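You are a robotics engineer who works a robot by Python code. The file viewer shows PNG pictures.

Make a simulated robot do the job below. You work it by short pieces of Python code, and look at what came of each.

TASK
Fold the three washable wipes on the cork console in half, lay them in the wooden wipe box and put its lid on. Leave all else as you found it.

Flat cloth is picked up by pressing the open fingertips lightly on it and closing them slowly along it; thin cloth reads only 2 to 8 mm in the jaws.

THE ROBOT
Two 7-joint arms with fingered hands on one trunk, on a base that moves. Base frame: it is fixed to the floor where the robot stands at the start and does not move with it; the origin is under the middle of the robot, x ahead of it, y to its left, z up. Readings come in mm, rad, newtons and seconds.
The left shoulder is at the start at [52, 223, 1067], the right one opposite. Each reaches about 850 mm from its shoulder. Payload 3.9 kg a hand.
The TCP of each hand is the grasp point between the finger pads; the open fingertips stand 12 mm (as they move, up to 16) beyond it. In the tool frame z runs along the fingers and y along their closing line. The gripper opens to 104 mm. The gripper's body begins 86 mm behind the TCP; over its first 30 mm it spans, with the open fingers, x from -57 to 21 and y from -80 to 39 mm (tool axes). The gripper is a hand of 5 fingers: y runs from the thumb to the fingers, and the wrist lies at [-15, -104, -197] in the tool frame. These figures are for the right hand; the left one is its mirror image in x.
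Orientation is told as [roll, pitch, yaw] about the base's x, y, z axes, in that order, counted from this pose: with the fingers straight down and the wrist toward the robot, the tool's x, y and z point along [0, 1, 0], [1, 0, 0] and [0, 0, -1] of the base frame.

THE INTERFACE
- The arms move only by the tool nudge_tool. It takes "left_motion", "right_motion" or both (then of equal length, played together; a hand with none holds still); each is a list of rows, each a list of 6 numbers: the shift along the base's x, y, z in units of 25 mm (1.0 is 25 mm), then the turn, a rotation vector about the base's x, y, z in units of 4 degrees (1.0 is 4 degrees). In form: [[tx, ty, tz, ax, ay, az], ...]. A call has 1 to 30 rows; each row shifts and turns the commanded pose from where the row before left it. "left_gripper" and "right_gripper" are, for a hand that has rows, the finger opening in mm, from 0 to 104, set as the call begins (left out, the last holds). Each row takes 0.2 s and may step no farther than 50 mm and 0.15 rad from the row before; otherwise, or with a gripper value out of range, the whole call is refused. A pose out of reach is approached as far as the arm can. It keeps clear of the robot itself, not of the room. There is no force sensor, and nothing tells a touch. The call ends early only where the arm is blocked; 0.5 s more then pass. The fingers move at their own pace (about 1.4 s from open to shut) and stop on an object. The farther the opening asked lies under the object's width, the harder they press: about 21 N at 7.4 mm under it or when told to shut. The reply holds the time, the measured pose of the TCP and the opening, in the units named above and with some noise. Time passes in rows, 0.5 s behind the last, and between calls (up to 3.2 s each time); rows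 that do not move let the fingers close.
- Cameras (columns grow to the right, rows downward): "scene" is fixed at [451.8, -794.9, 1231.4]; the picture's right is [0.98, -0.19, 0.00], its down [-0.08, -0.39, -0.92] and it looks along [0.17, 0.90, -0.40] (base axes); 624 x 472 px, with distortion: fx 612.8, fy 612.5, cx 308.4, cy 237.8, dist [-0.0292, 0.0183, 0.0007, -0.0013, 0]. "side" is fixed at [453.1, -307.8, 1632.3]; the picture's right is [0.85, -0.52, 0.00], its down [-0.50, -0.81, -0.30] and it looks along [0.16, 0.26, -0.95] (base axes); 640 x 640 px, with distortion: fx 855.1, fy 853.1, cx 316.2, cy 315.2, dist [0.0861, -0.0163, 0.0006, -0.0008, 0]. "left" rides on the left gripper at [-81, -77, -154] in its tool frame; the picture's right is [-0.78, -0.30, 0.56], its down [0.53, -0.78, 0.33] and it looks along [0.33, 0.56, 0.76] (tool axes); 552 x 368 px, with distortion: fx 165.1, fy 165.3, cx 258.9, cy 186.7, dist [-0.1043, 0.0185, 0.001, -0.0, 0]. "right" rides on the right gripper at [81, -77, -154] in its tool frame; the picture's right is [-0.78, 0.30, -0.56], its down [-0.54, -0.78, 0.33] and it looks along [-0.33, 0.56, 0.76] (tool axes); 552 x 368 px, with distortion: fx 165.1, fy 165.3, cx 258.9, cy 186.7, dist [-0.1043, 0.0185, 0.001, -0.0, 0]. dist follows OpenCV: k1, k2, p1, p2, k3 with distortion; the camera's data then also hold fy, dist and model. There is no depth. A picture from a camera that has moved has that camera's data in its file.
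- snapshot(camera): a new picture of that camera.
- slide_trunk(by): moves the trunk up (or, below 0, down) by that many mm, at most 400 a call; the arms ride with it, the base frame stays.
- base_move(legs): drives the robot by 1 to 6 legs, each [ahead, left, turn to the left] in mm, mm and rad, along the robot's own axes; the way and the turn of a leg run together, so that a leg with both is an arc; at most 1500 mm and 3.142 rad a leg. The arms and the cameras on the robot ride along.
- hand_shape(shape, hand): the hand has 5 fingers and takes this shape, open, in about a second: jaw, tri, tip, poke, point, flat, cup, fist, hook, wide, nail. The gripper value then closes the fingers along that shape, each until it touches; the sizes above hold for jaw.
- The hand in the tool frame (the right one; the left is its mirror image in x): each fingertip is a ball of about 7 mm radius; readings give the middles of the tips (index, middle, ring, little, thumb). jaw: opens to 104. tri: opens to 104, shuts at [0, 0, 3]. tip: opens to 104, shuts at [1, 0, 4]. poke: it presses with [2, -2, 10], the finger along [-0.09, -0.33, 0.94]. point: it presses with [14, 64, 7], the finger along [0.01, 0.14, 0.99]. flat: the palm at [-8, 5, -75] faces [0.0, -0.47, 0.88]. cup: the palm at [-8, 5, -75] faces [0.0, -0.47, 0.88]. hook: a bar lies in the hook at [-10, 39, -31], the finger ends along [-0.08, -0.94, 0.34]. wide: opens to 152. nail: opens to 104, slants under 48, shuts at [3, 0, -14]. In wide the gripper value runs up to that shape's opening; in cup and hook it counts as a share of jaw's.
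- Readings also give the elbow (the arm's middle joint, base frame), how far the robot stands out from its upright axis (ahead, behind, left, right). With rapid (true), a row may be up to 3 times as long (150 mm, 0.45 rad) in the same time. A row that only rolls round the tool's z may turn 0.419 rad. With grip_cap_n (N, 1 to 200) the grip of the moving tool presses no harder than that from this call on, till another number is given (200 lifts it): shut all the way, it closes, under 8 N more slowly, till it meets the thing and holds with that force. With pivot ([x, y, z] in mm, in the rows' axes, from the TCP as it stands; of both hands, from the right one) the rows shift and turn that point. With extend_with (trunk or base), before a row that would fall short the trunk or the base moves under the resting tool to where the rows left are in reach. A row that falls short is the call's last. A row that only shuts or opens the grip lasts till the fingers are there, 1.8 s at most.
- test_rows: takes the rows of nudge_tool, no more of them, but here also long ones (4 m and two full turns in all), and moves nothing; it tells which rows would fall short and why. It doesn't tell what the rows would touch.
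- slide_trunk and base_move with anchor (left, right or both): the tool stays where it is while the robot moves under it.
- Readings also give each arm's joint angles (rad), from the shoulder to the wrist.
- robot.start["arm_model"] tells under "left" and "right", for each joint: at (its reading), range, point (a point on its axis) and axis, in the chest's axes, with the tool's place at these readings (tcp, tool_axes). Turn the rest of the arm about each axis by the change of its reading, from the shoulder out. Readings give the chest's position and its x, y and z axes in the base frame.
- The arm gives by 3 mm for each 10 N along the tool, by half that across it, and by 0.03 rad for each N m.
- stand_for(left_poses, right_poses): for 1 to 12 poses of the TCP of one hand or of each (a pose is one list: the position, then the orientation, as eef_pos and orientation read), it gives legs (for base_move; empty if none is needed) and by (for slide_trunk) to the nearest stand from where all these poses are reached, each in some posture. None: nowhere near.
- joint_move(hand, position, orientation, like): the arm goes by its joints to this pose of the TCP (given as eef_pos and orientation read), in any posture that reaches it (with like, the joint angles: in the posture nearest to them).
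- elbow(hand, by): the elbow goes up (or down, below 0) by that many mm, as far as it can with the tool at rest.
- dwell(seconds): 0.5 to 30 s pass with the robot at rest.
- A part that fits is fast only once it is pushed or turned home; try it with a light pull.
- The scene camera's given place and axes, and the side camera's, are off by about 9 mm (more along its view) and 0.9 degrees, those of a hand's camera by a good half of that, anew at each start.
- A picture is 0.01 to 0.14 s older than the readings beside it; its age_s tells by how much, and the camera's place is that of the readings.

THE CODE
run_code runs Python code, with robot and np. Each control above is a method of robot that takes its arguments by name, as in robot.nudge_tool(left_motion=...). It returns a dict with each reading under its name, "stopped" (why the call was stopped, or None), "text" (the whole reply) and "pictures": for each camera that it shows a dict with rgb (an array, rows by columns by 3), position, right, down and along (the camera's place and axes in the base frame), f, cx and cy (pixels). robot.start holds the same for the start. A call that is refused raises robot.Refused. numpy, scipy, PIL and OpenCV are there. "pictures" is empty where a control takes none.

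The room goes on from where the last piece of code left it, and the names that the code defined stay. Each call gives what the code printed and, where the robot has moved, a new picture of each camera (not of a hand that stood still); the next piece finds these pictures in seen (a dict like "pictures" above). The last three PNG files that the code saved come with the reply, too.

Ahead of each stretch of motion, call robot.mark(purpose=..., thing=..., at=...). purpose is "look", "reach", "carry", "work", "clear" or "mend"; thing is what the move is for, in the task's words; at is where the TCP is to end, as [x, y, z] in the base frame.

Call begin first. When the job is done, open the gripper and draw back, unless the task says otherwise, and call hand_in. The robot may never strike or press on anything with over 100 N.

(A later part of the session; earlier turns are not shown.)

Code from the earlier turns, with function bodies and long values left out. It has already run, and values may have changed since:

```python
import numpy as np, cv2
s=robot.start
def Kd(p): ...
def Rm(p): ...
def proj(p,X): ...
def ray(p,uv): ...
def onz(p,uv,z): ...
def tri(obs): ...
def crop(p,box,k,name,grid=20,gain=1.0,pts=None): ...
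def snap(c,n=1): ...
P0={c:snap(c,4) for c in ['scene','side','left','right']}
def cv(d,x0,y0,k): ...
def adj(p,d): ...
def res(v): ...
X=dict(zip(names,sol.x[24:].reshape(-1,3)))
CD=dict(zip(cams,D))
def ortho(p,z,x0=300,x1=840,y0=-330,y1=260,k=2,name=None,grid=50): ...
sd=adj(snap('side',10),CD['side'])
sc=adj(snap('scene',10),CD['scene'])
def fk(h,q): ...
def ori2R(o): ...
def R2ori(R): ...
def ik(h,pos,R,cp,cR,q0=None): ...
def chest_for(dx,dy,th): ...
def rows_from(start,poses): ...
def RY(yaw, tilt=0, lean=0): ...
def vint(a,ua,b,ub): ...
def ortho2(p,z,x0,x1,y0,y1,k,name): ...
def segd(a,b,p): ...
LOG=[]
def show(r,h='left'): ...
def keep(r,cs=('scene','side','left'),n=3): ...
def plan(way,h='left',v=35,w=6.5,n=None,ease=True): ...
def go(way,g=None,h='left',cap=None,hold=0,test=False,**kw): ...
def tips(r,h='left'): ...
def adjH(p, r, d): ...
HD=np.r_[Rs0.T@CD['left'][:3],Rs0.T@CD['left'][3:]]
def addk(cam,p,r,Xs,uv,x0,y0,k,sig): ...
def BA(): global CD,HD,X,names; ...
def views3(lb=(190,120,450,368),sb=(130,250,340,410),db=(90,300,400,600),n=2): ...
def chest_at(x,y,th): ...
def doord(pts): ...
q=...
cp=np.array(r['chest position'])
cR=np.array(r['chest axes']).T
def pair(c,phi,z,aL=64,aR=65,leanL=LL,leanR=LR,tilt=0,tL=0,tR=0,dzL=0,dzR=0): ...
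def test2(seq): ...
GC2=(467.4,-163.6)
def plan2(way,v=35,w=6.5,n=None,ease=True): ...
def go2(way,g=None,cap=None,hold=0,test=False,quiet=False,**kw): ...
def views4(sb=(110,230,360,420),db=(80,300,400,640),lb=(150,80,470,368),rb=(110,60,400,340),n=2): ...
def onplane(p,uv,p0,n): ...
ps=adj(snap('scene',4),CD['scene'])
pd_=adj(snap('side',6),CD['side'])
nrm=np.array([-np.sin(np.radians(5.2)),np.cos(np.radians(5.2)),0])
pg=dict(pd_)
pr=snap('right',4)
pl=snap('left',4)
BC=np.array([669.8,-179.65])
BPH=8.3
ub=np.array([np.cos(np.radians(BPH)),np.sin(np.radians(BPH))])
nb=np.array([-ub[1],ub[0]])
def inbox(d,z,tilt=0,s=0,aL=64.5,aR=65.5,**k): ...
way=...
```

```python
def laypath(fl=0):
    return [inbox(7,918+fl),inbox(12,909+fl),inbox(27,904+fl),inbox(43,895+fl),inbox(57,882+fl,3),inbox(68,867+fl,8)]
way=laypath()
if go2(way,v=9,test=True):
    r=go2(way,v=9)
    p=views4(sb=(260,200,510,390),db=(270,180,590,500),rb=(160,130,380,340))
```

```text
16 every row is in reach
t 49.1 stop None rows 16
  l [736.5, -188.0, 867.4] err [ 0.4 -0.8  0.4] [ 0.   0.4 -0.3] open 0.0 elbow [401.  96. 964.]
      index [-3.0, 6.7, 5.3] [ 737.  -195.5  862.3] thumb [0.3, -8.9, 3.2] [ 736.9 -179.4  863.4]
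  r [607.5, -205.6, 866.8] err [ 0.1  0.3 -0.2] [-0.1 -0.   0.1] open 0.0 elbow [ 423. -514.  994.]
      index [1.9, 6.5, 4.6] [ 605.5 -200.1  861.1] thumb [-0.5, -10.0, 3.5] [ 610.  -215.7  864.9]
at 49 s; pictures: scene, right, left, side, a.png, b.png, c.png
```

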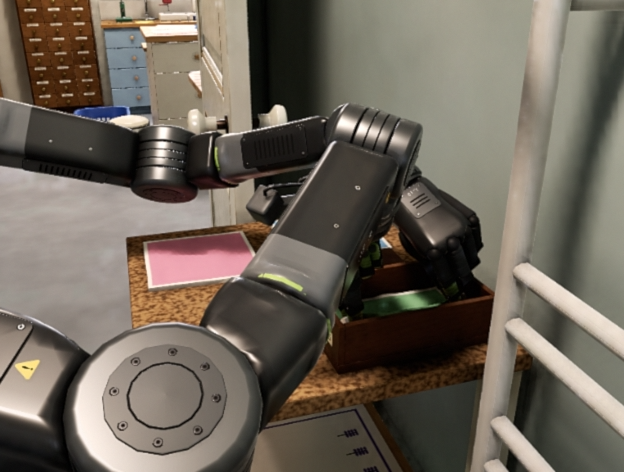

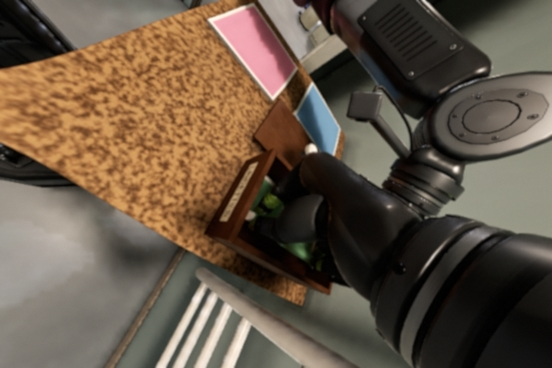

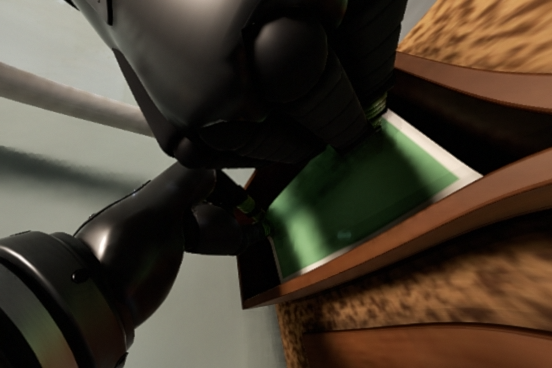

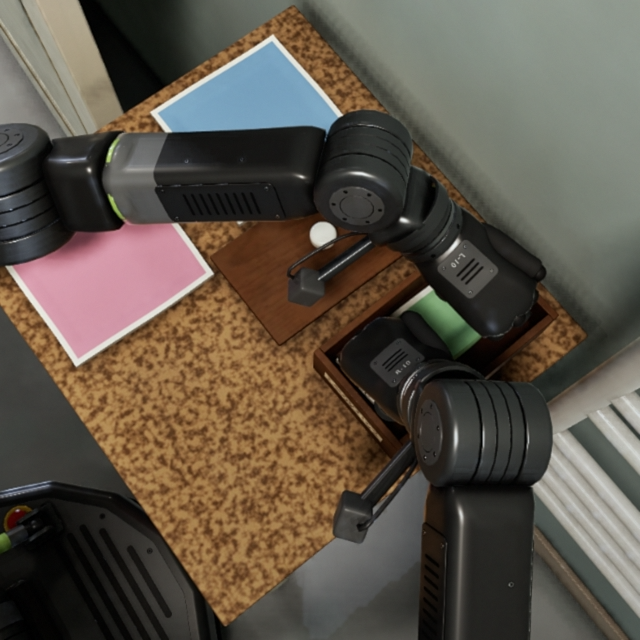

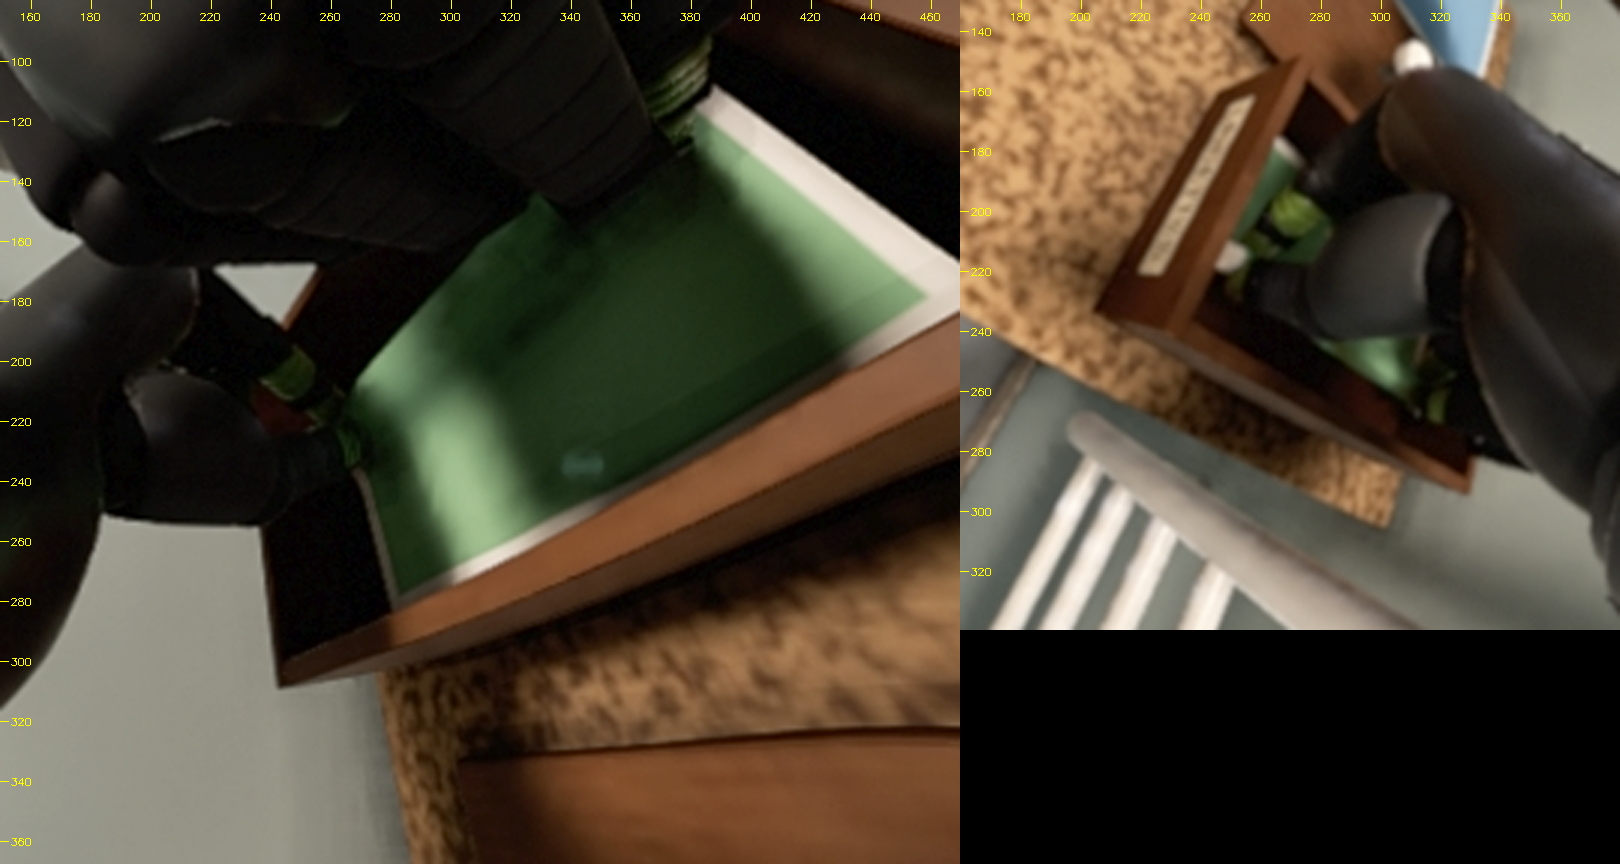

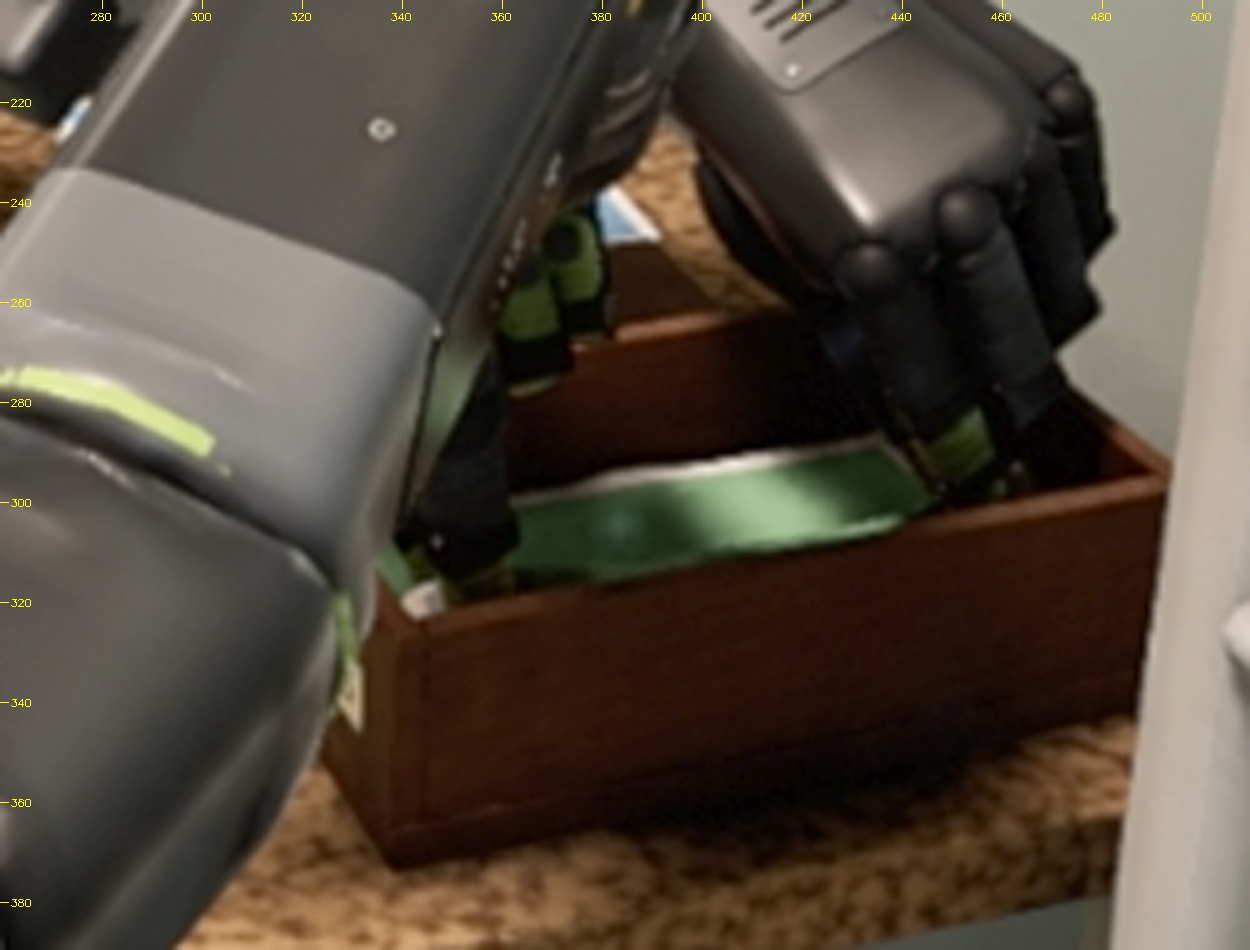

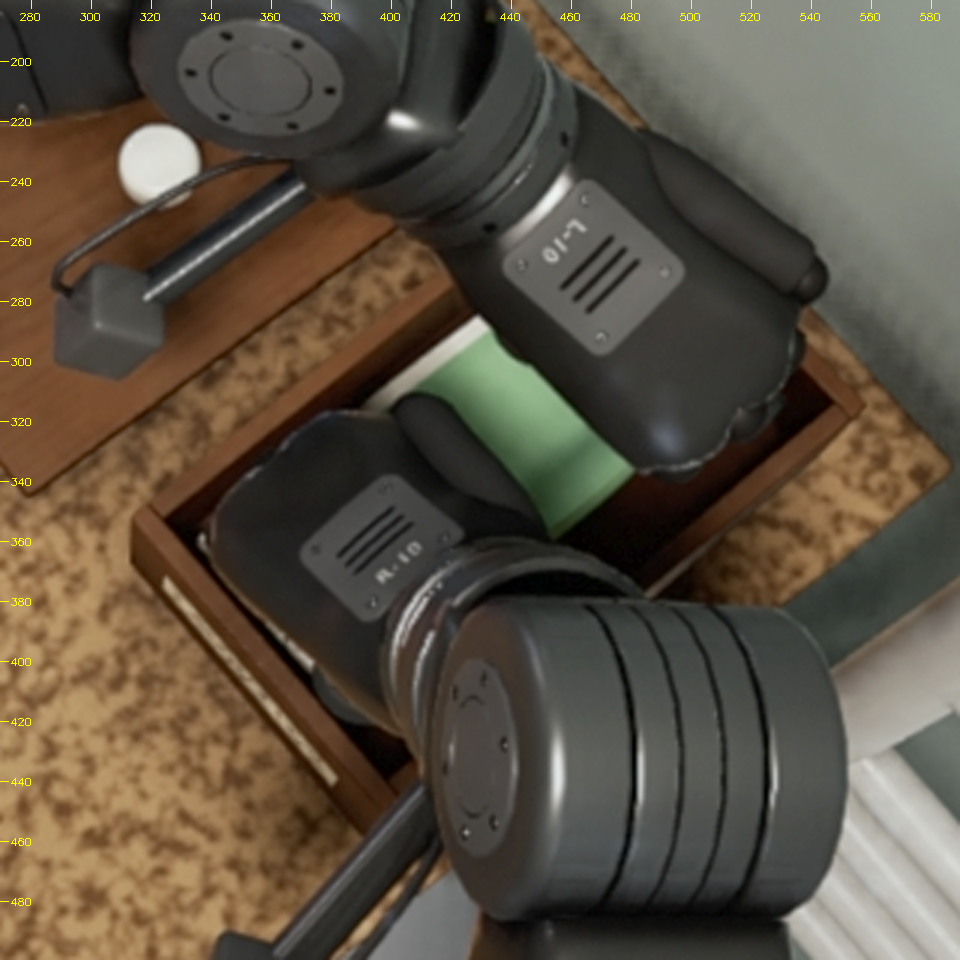

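```python
r=go2([inbox(69,860,12)],n=2,quiet=True)
robot.mark(purpose='clear',thing='green wipe',at=[736,-195,930])
r=go2([inbox(67,861,12)],g=15,n=2)
p=views4(sb=(260,200,510,390),db=(270,180,590,500),rb=(160,130,380,340))
```

```text
t 50.2 stop None rows 2
  l [736.0, -187.8, 860.4] err [-0.2  0.4  0.4] [ 0.4  0.1 -0.2] open 0.0 elbow [398. 101. 953.]
  r [606.9, -205.8, 859.9] err [-0.7  1.1 -0.1] [-0.  -0.  -0.2] open 0.0 elbow [ 425. -506.  997.]
t 51.2 stop None rows 2
  l [736.6, -185.5, 861.3] err [0.7 0.7 0.3] [ 0.4  0.1 -0.2] open 17.6 elbow [400. 101. 950.]
      index [-1.3, 14.9, 4.2] [ 739.4 -200.7  860. ] thumb [-0.2, -16.2, 3.1] [ 735.6 -170.2  855.2]
  r [607.1, -204.6, 861.0] err [-0.2  0.3  0. ] [-0. -0. -0.] open 16.1 elbow [ 427. -505.  996.]
      index [0.3, 14.3, 3.1] [ 605.4 -191.4  855. ] thumb [-0.3, -16.2, 4.0] [ 610.4 -221.   860.6]
at 51 s; pictures: scene, right, left, side, a.png, b.png, c.png
```

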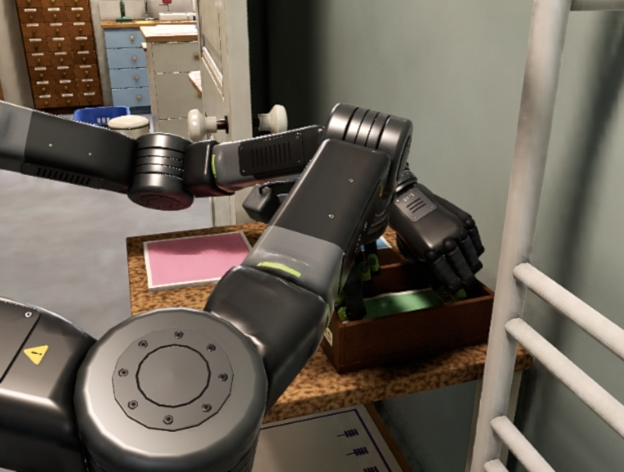

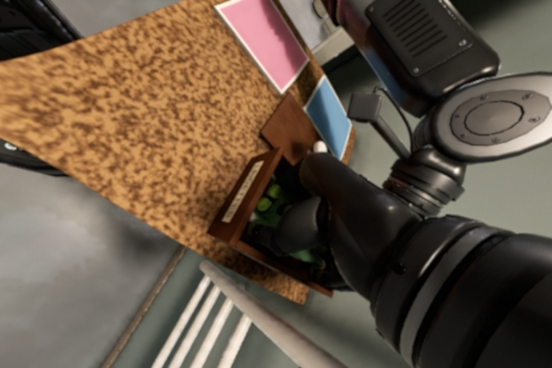

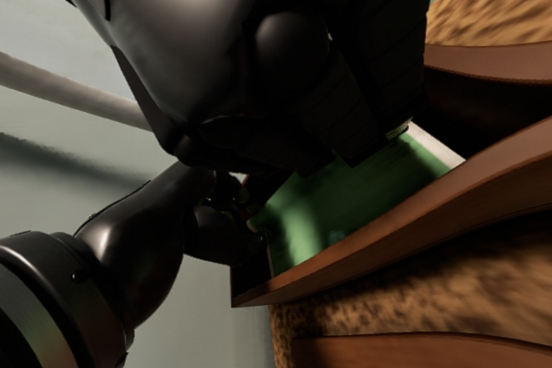

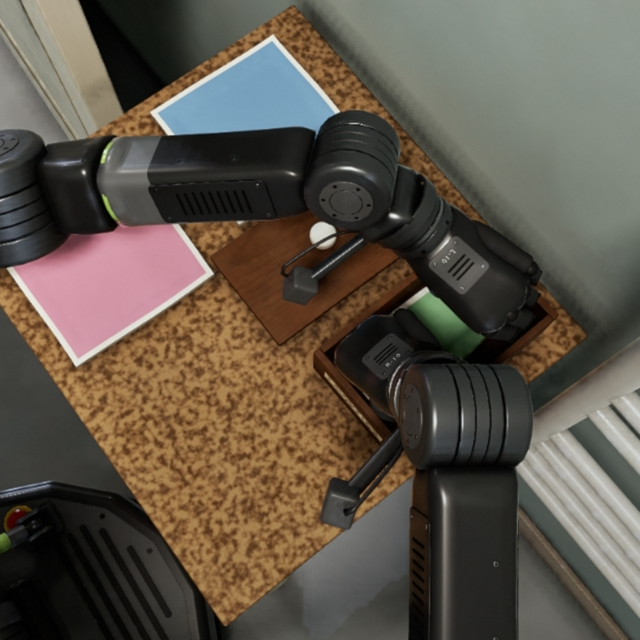

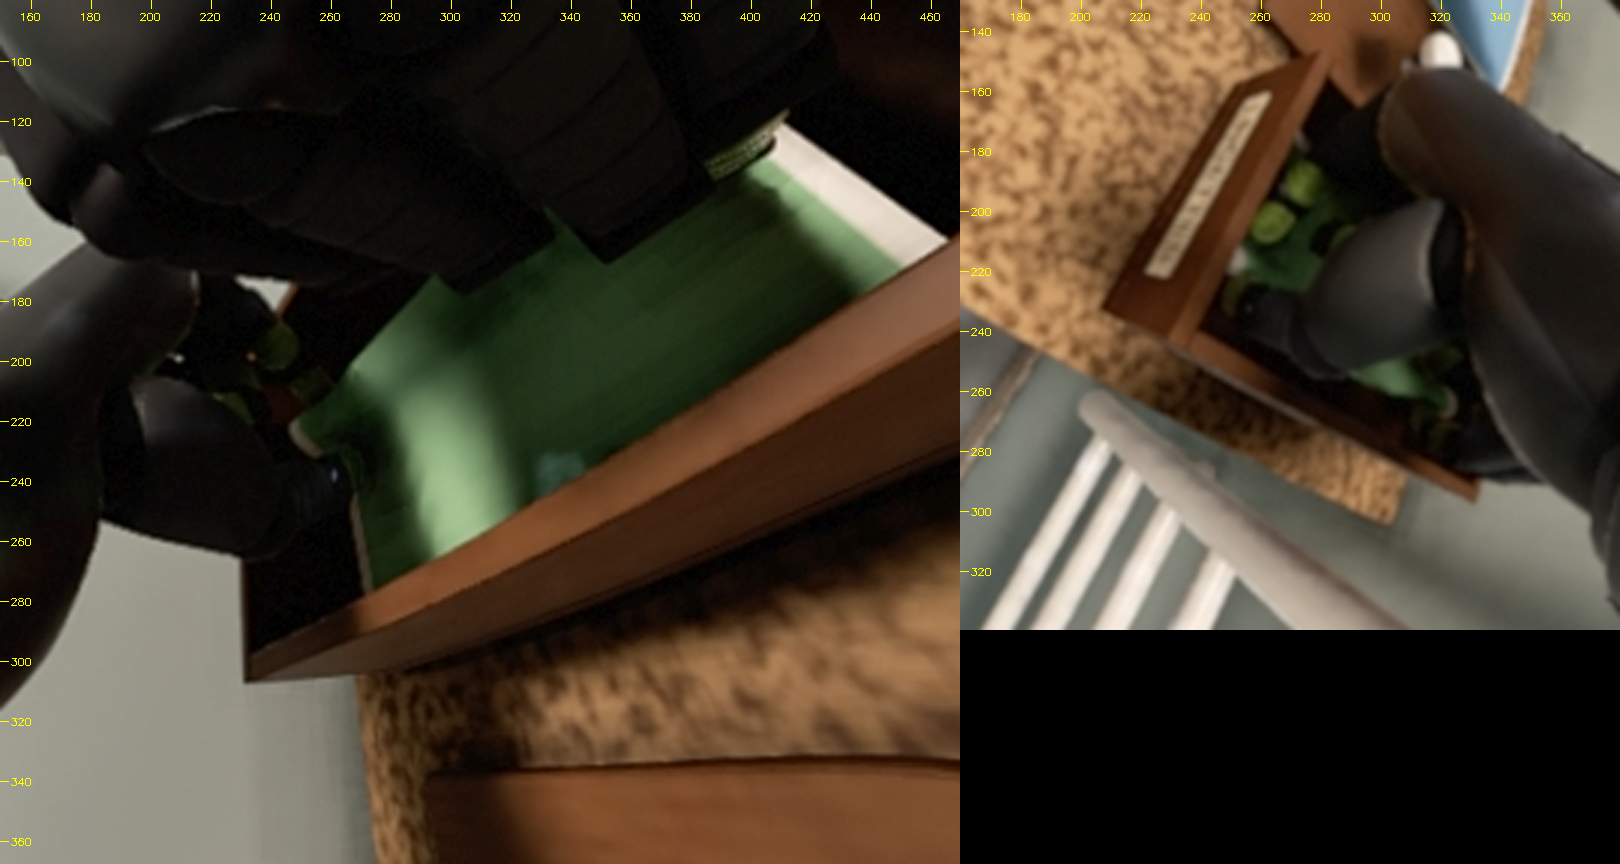

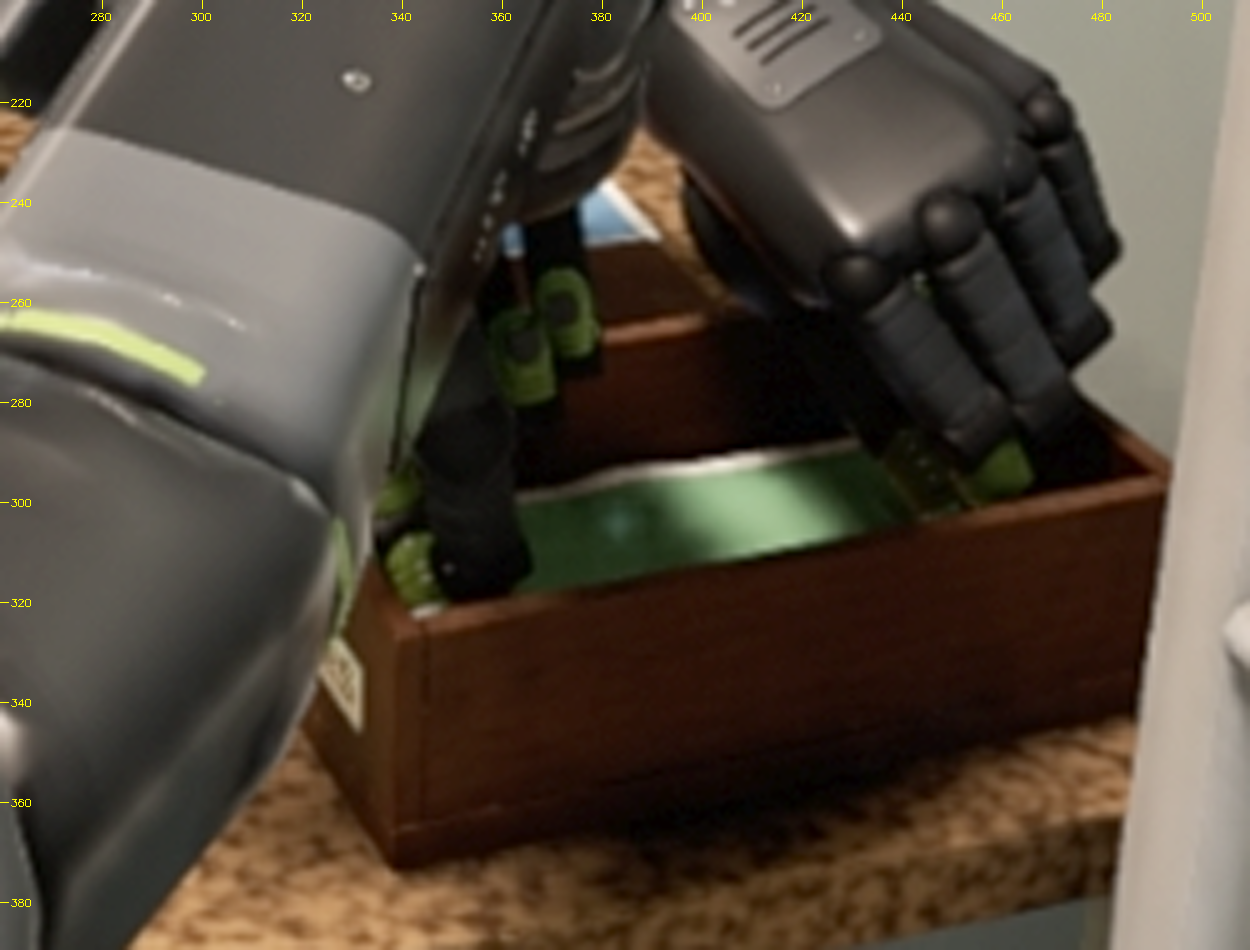

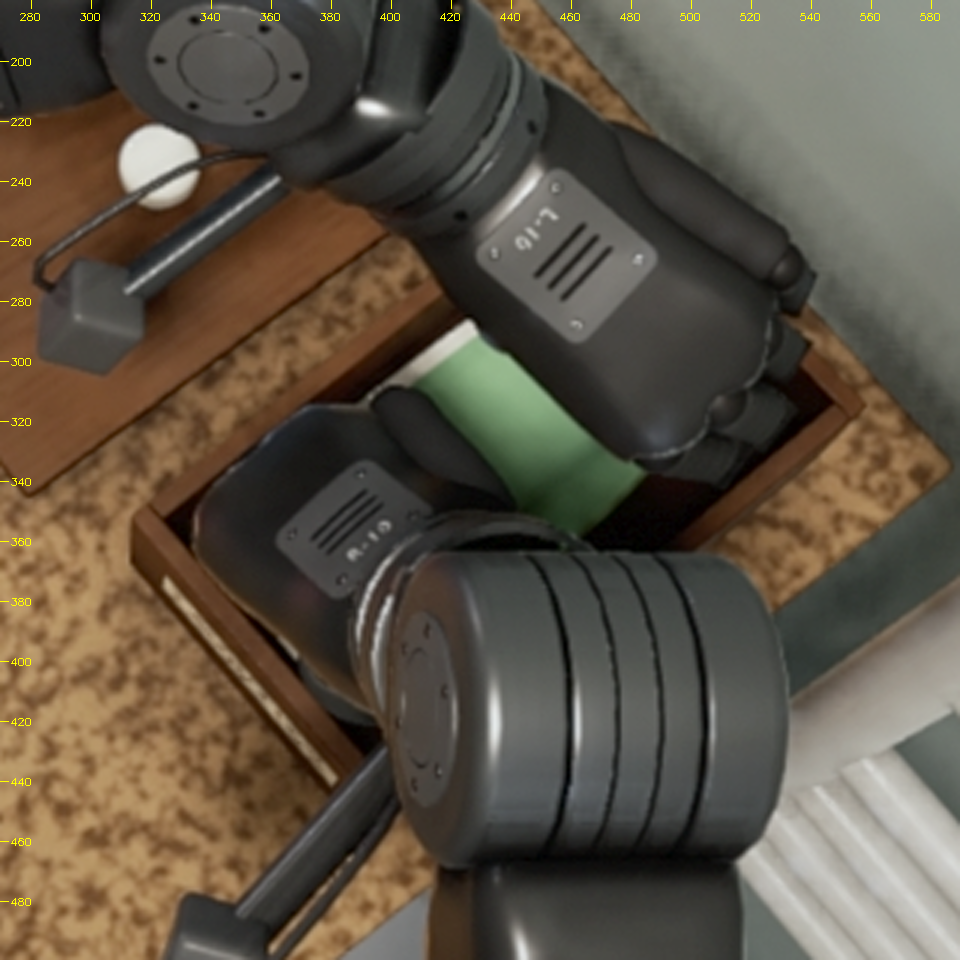

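```python
r=go2([inbox(70,872,12),inbox(79,892,10),inbox(80,920,5)],v=11,quiet=True)
p=views4(sb=(260,200,510,390),db=(270,180,590,500),rb=(140,130,380,350))
```

```text
t 53.3 stop None rows 8
  l [738.0, -198.8, 920.0] err [0.2 0.2 0. ] [ 0.1  0.3 -0.3] open 15.6 elbow [ 418.   78. 1001.]
  r [609.0, -217.8, 919.8] err [-0.2  0.  -0.2] [-0.2 -0.   0.1] open 15.7 elbow [ 421. -522. 1016.]
at 53 s; pictures: scene, right, left, side, a.png, b.png, c.png
```

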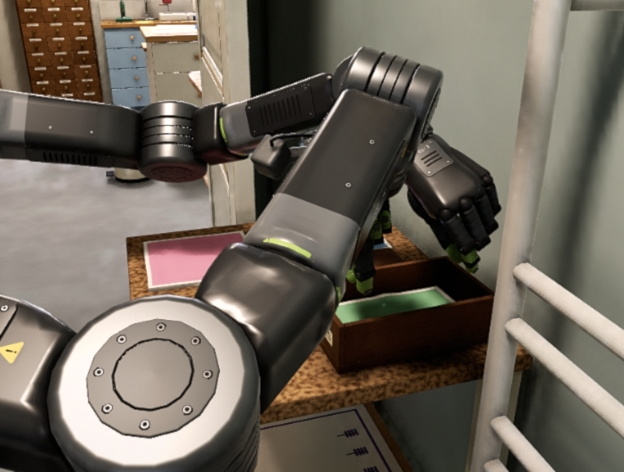

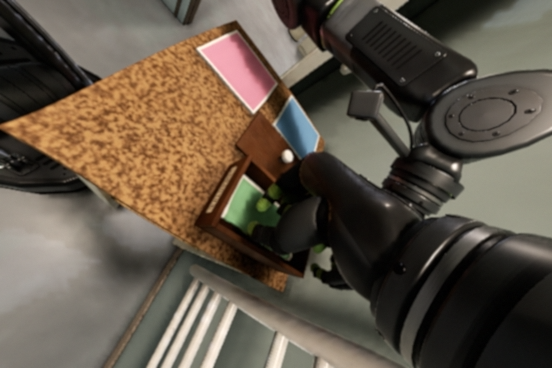

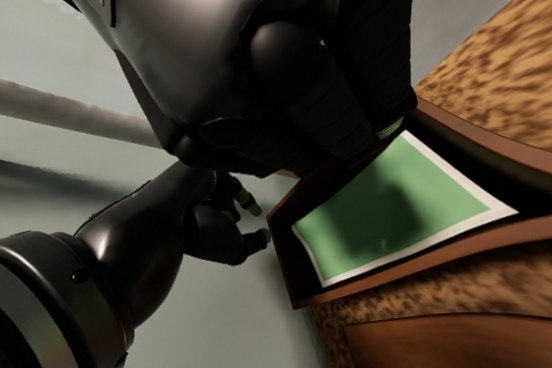

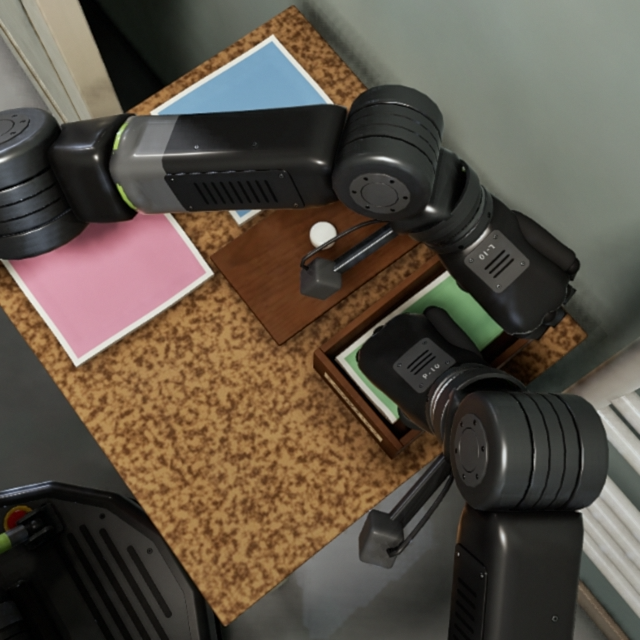

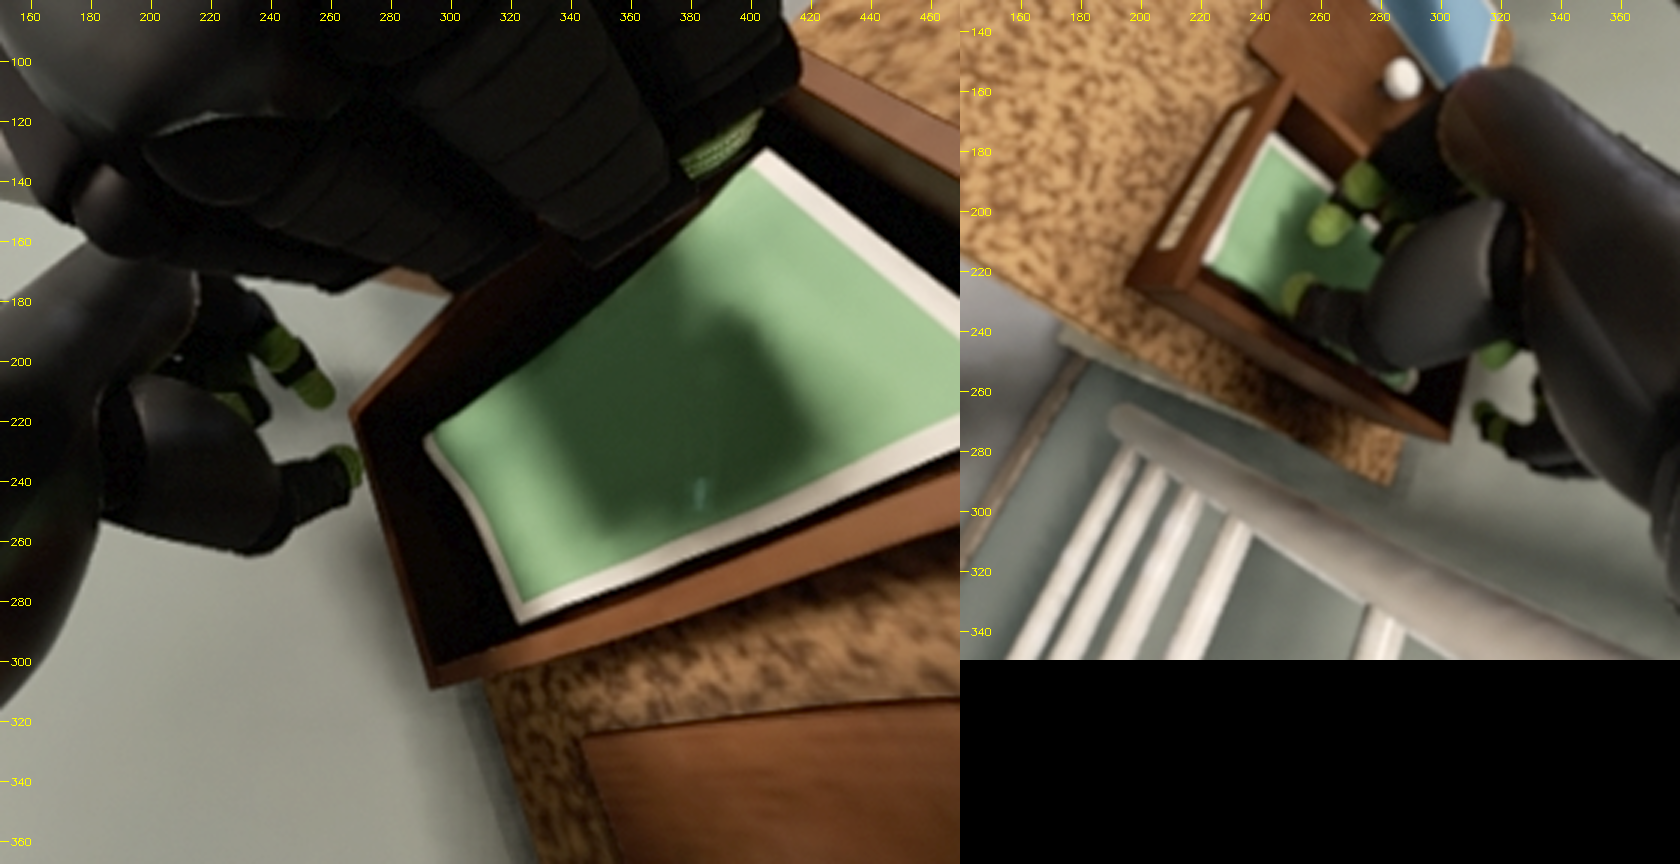

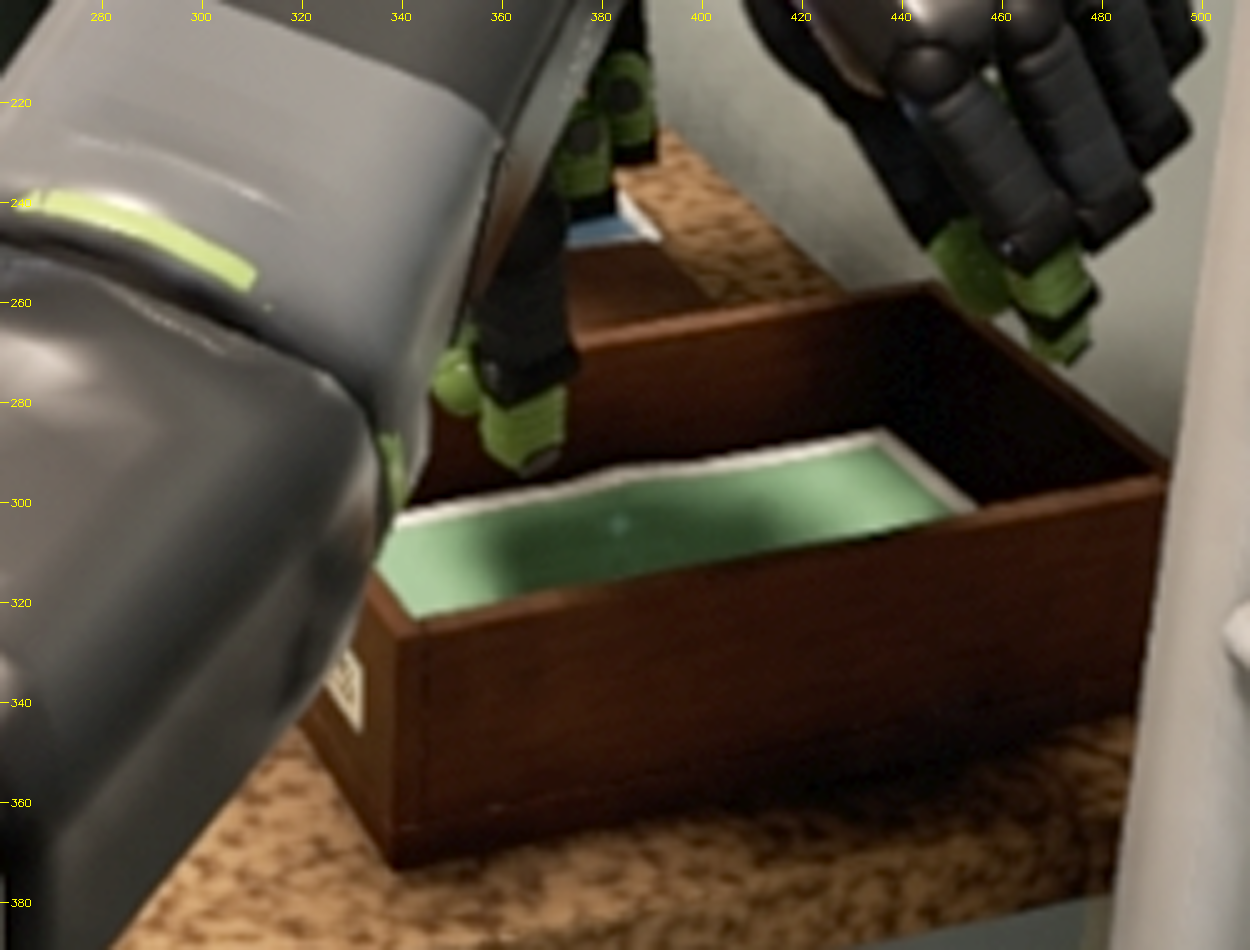

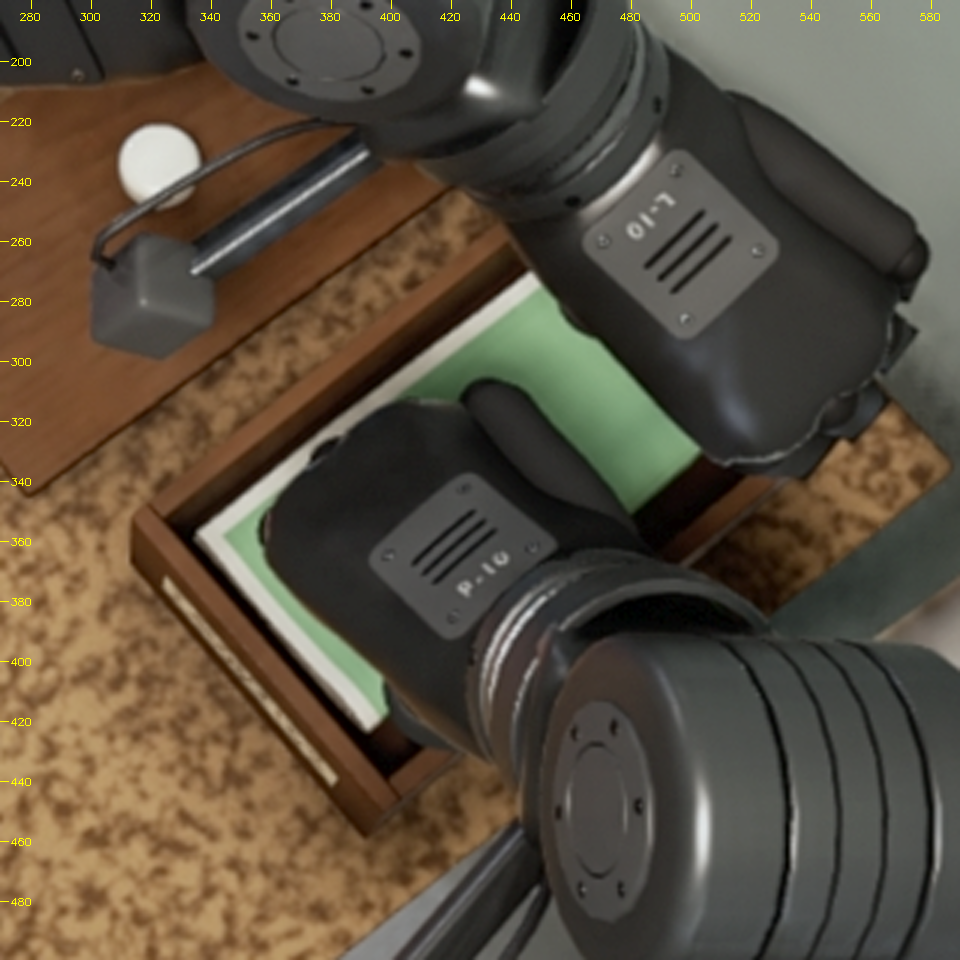

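```python
def lg(t): return [x for x in LOG if abs(x['time']-t)<0.05][0]
A=lg(45.3)['pictures']['right']; B=lg(40.7)['pictures']['right']; D_=lg(35.1)['pictures']['right']
print(tri([(A,np.array([326,86.])),(sc,np.array([277,120.]))]))
print(tri([(B,np.array([359,128.])),(sc,np.array([277,120.]))]))
print('door edge',vint(A,(300,88),sc,(229,60)),vint(A,(320,62),sc,(229,60)))
print({n:X[n].round(1) for n in X if n[0] in 'pb'})
PC=(441.8,67.9); PPH=5.85
wayP=[pair((590,-165),7.6,935),pair((490,-40),6.5,915),pair((446,52),5.9,872),pair(PC,PPH,843)]
ps=plan2(wayP,v=34); q=np.array(r['left_joint angles'])
cp=np.array(r['chest position']); cR=np.array(r['chest axes']).T
for P_,R_ in ps['left']:
    q,e,pts=ik('left',P_,R_,cp,cR,q); print(P_.round(),'elbow',pts[3].round(),'wrist',pts[5].round(),doord(pts))
go2(wayP,v=34,test=True)
crop(A,(250,0,400,130),7,'a.png');
```

```text
Traceback (most recent call last):
  File "code37", line 3, in <module>
    A=lg(45.3)['pictures']['right']; B=lg(40.7)['pictures']['right']; D_=lg(35.1)['pictures']['right']
      ~~~~~~~~~~~~~~~~~~~~^^^^^^^^^
KeyError: 'right'
at 53 s; pictures: none, as the robot has not moved
```

```python
def camfrom(rd,h):
    p0=adj(P0[h],CD[h]) if h=='right' else adjH(P0[h],s,HD)
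    Ra=ori2R(s[h+'_orientation']); Rb=ori2R(rd[h+'_orientation']); T=Rb@Ra.T
    q=dict(p0); q['position']=np.array(rd[h+'_eef_pos'])+T@(p0['position']-np.array(s[h+'_eef_pos']))
    for k in ['right','down','along']: q[k]=T@p0[k]
    return q
A=camfrom(lg(45.3),'right'); B=camfrom(lg(40.7),'right')
print(tri([(A,np.array([326,86.])),(sc,np.array([277,120.]))]))
print(tri([(B,np.array([359,128.])),(sc,np.array([277,120.]))]))
print('door edge',vint(A,(290,92),sc,(229,60)),vint(A,(315,68),sc,(229,60)))
print({n:X[n].round(1) for n in X if n[0] in 'pb'})
PC=(441.8,67.9); PPH=5.85
wayP=[pair((590,-165),7.6,935),pair((490,-40),6.5,915),pair((446,52),5.9,872),pair(PC,PPH,843)]
ps=plan2(wayP,v=34); q=np.array(r['left_joint angles'])
cp=np.array(r['chest position']); cR=np.array(r['chest axes']).T
for P_,R_ in ps['left']:
    q,e,pts=ik('left',P_,R_,cp,cR,q); print(P_.round(),'elbow',pts[3].round(),'wrist',pts[5].round(),doord(pts))
go2(wayP,v=34,test=True)
```

```text
(array([628.68681703, 565.85947806, 919.4942535 ]), [array([ 0.1, -0.4]), array([0.6, 0.5])])
(array([593.38158478, 298.29206159, 976.64896566]), [array([ 1.2, -0.9]), array([0.5, 2.5])])
door edge [  349.34007133 -2577.55607949] [ 609.29504936 1987.64966892]
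{'b_hh': array([719.6, 204.4, 828. ]), 'b_hl': array([735.5,  44.3, 828.2]), 'b_lh': array([560.8, 187.8, 828.3]), 'b_ll': array([577.3,  29.5, 828.3]), 'p_hh': array([512.4, 154.8, 828.2]), 'p_hl': array([528.8,  -3.3, 828.5]), 'p_lh': array([354.3, 139.3, 828.4]), 'p_ll': array([370.9, -19.2, 828.2])}
[ 723. -194.  924.] elbow [415.  90. 995.] wrist [ 638.  -87. 1101.] (208, 180)
[ 705. -187.  928.] elbow [412. 105. 992.] wrist [ 620.  -83. 1107.] (194, 169)
[ 685. -177.  932.] elbow [407. 122. 990.] wrist [ 601.  -76. 1113.] (179, 158)
[ 664. -164.  935.] elbow [402. 139. 988.] wrist [ 581.  -68. 1118.] (163, 149)
[ 643. -148.  935.] elbow [393. 159. 983.] wrist [ 560.  -54. 1120.] (148, 142)
[ 623. -129.  933.] elbow [381. 182. 977.] wrist [ 540.  -34. 1118.] (133, 138)
[ 603. -105.  930.] elbow [365. 207. 972.] wrist [ 520.  -10. 1115.] (124, 137)
[584. -79. 925.] elbow [345. 232. 967.] wrist [ 502.   16. 1110.] (123, 138)
[566. -53. 920.] elbow [323. 256. 964.] wrist [ 485.   42. 1105.] (125, 139)
[551. -28. 914.] elbow [299. 278. 963.] wrist [ 470.   68. 1099.] (129, 140)
[537.  -3. 906.] elbow [272. 298. 964.] wrist [ 456.   93. 1091.] (133, 138)
[524.  22. 896.] elbow [244. 316. 967.] wrist [ 444.  119. 1081.] (136, 134)
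[515.  43. 884.] elbow [220. 329. 972.] wrist [ 435.  140. 1069.] (136, 126)
[510.  58. 872.] elbow [202. 337. 976.] wrist [ 430.  155. 1057.] (131, 118)
[507.  68. 857.] elbow [190. 342. 978.] wrist [ 427.  165. 1043.] (125, 113)
[505.  74. 843.] elbow [182. 344. 978.] wrist [ 425.  171. 1028.] (120, 109)
16 every row is in reach
at 53 s; pictures: scene, side
```

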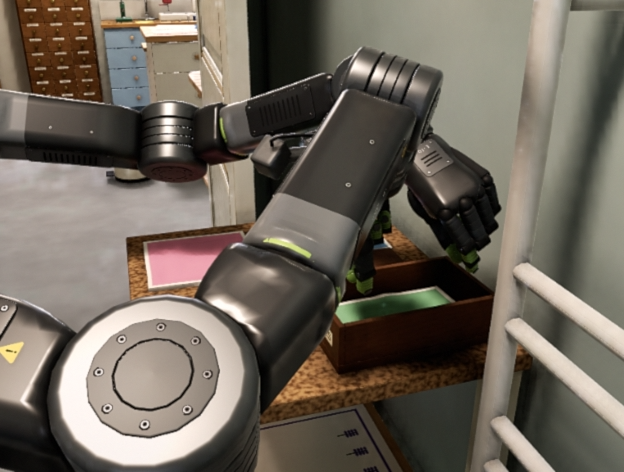

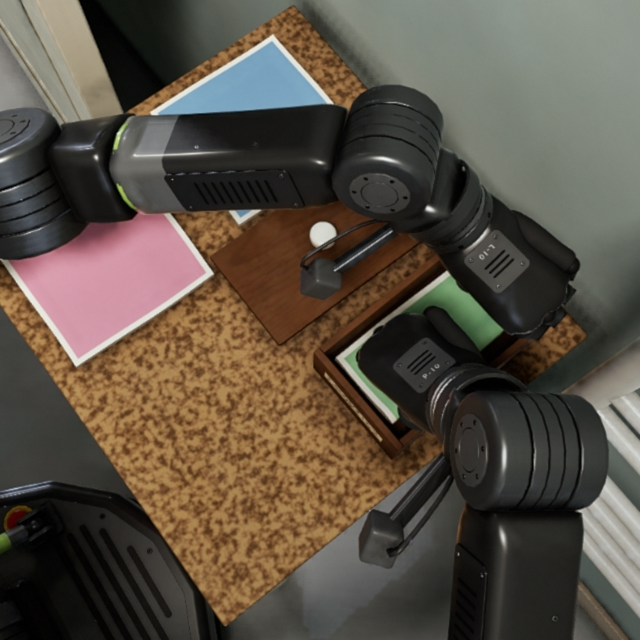

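```python
robot.mark(purpose='reach',thing='pink wipe, both ends of its centre line',at=[505.5,74.4,834])
r=go2(wayP,v=30,g=32)
p=views4(sb=(110,180,360,330),db=(0,100,300,420))
pb=adj(snap('side',5),CD['side']); pb['rgb']=(255*(pb['rgb']/255.)**(1/1.3)).astype(np.uint8)
ortho(pb,840,550,790,-270,-90,k=4,name='b.png',grid=20);
```

```text
t 58.2 stop None rows 18
  l [505.2, 75.6, 843.4] err [-0.3  1.2  0.4] [-0.   0.4  0.2] open 31.4 elbow [183. 345. 984.]
      index [0.1, 23.1, 4.1] [509.4  52.8 839.7] thumb [-0.1, -23.4, 2.8] [503.8  99.  840.8]
  r [377.4, 60.9, 843.4] err [ 0.3 -0.4  0.4] [0.1 0.1 0. ] open 30.5 elbow [ 437. -341. 1024.]
      index [0.1, 23.4, 3.4] [375.4  84.2 840.1] thumb [0.0, -23.4, 3.4] [380.3  37.7 840. ]
at 58 s; pictures: scene, right, left, side, a.png, c.png, b.png
```

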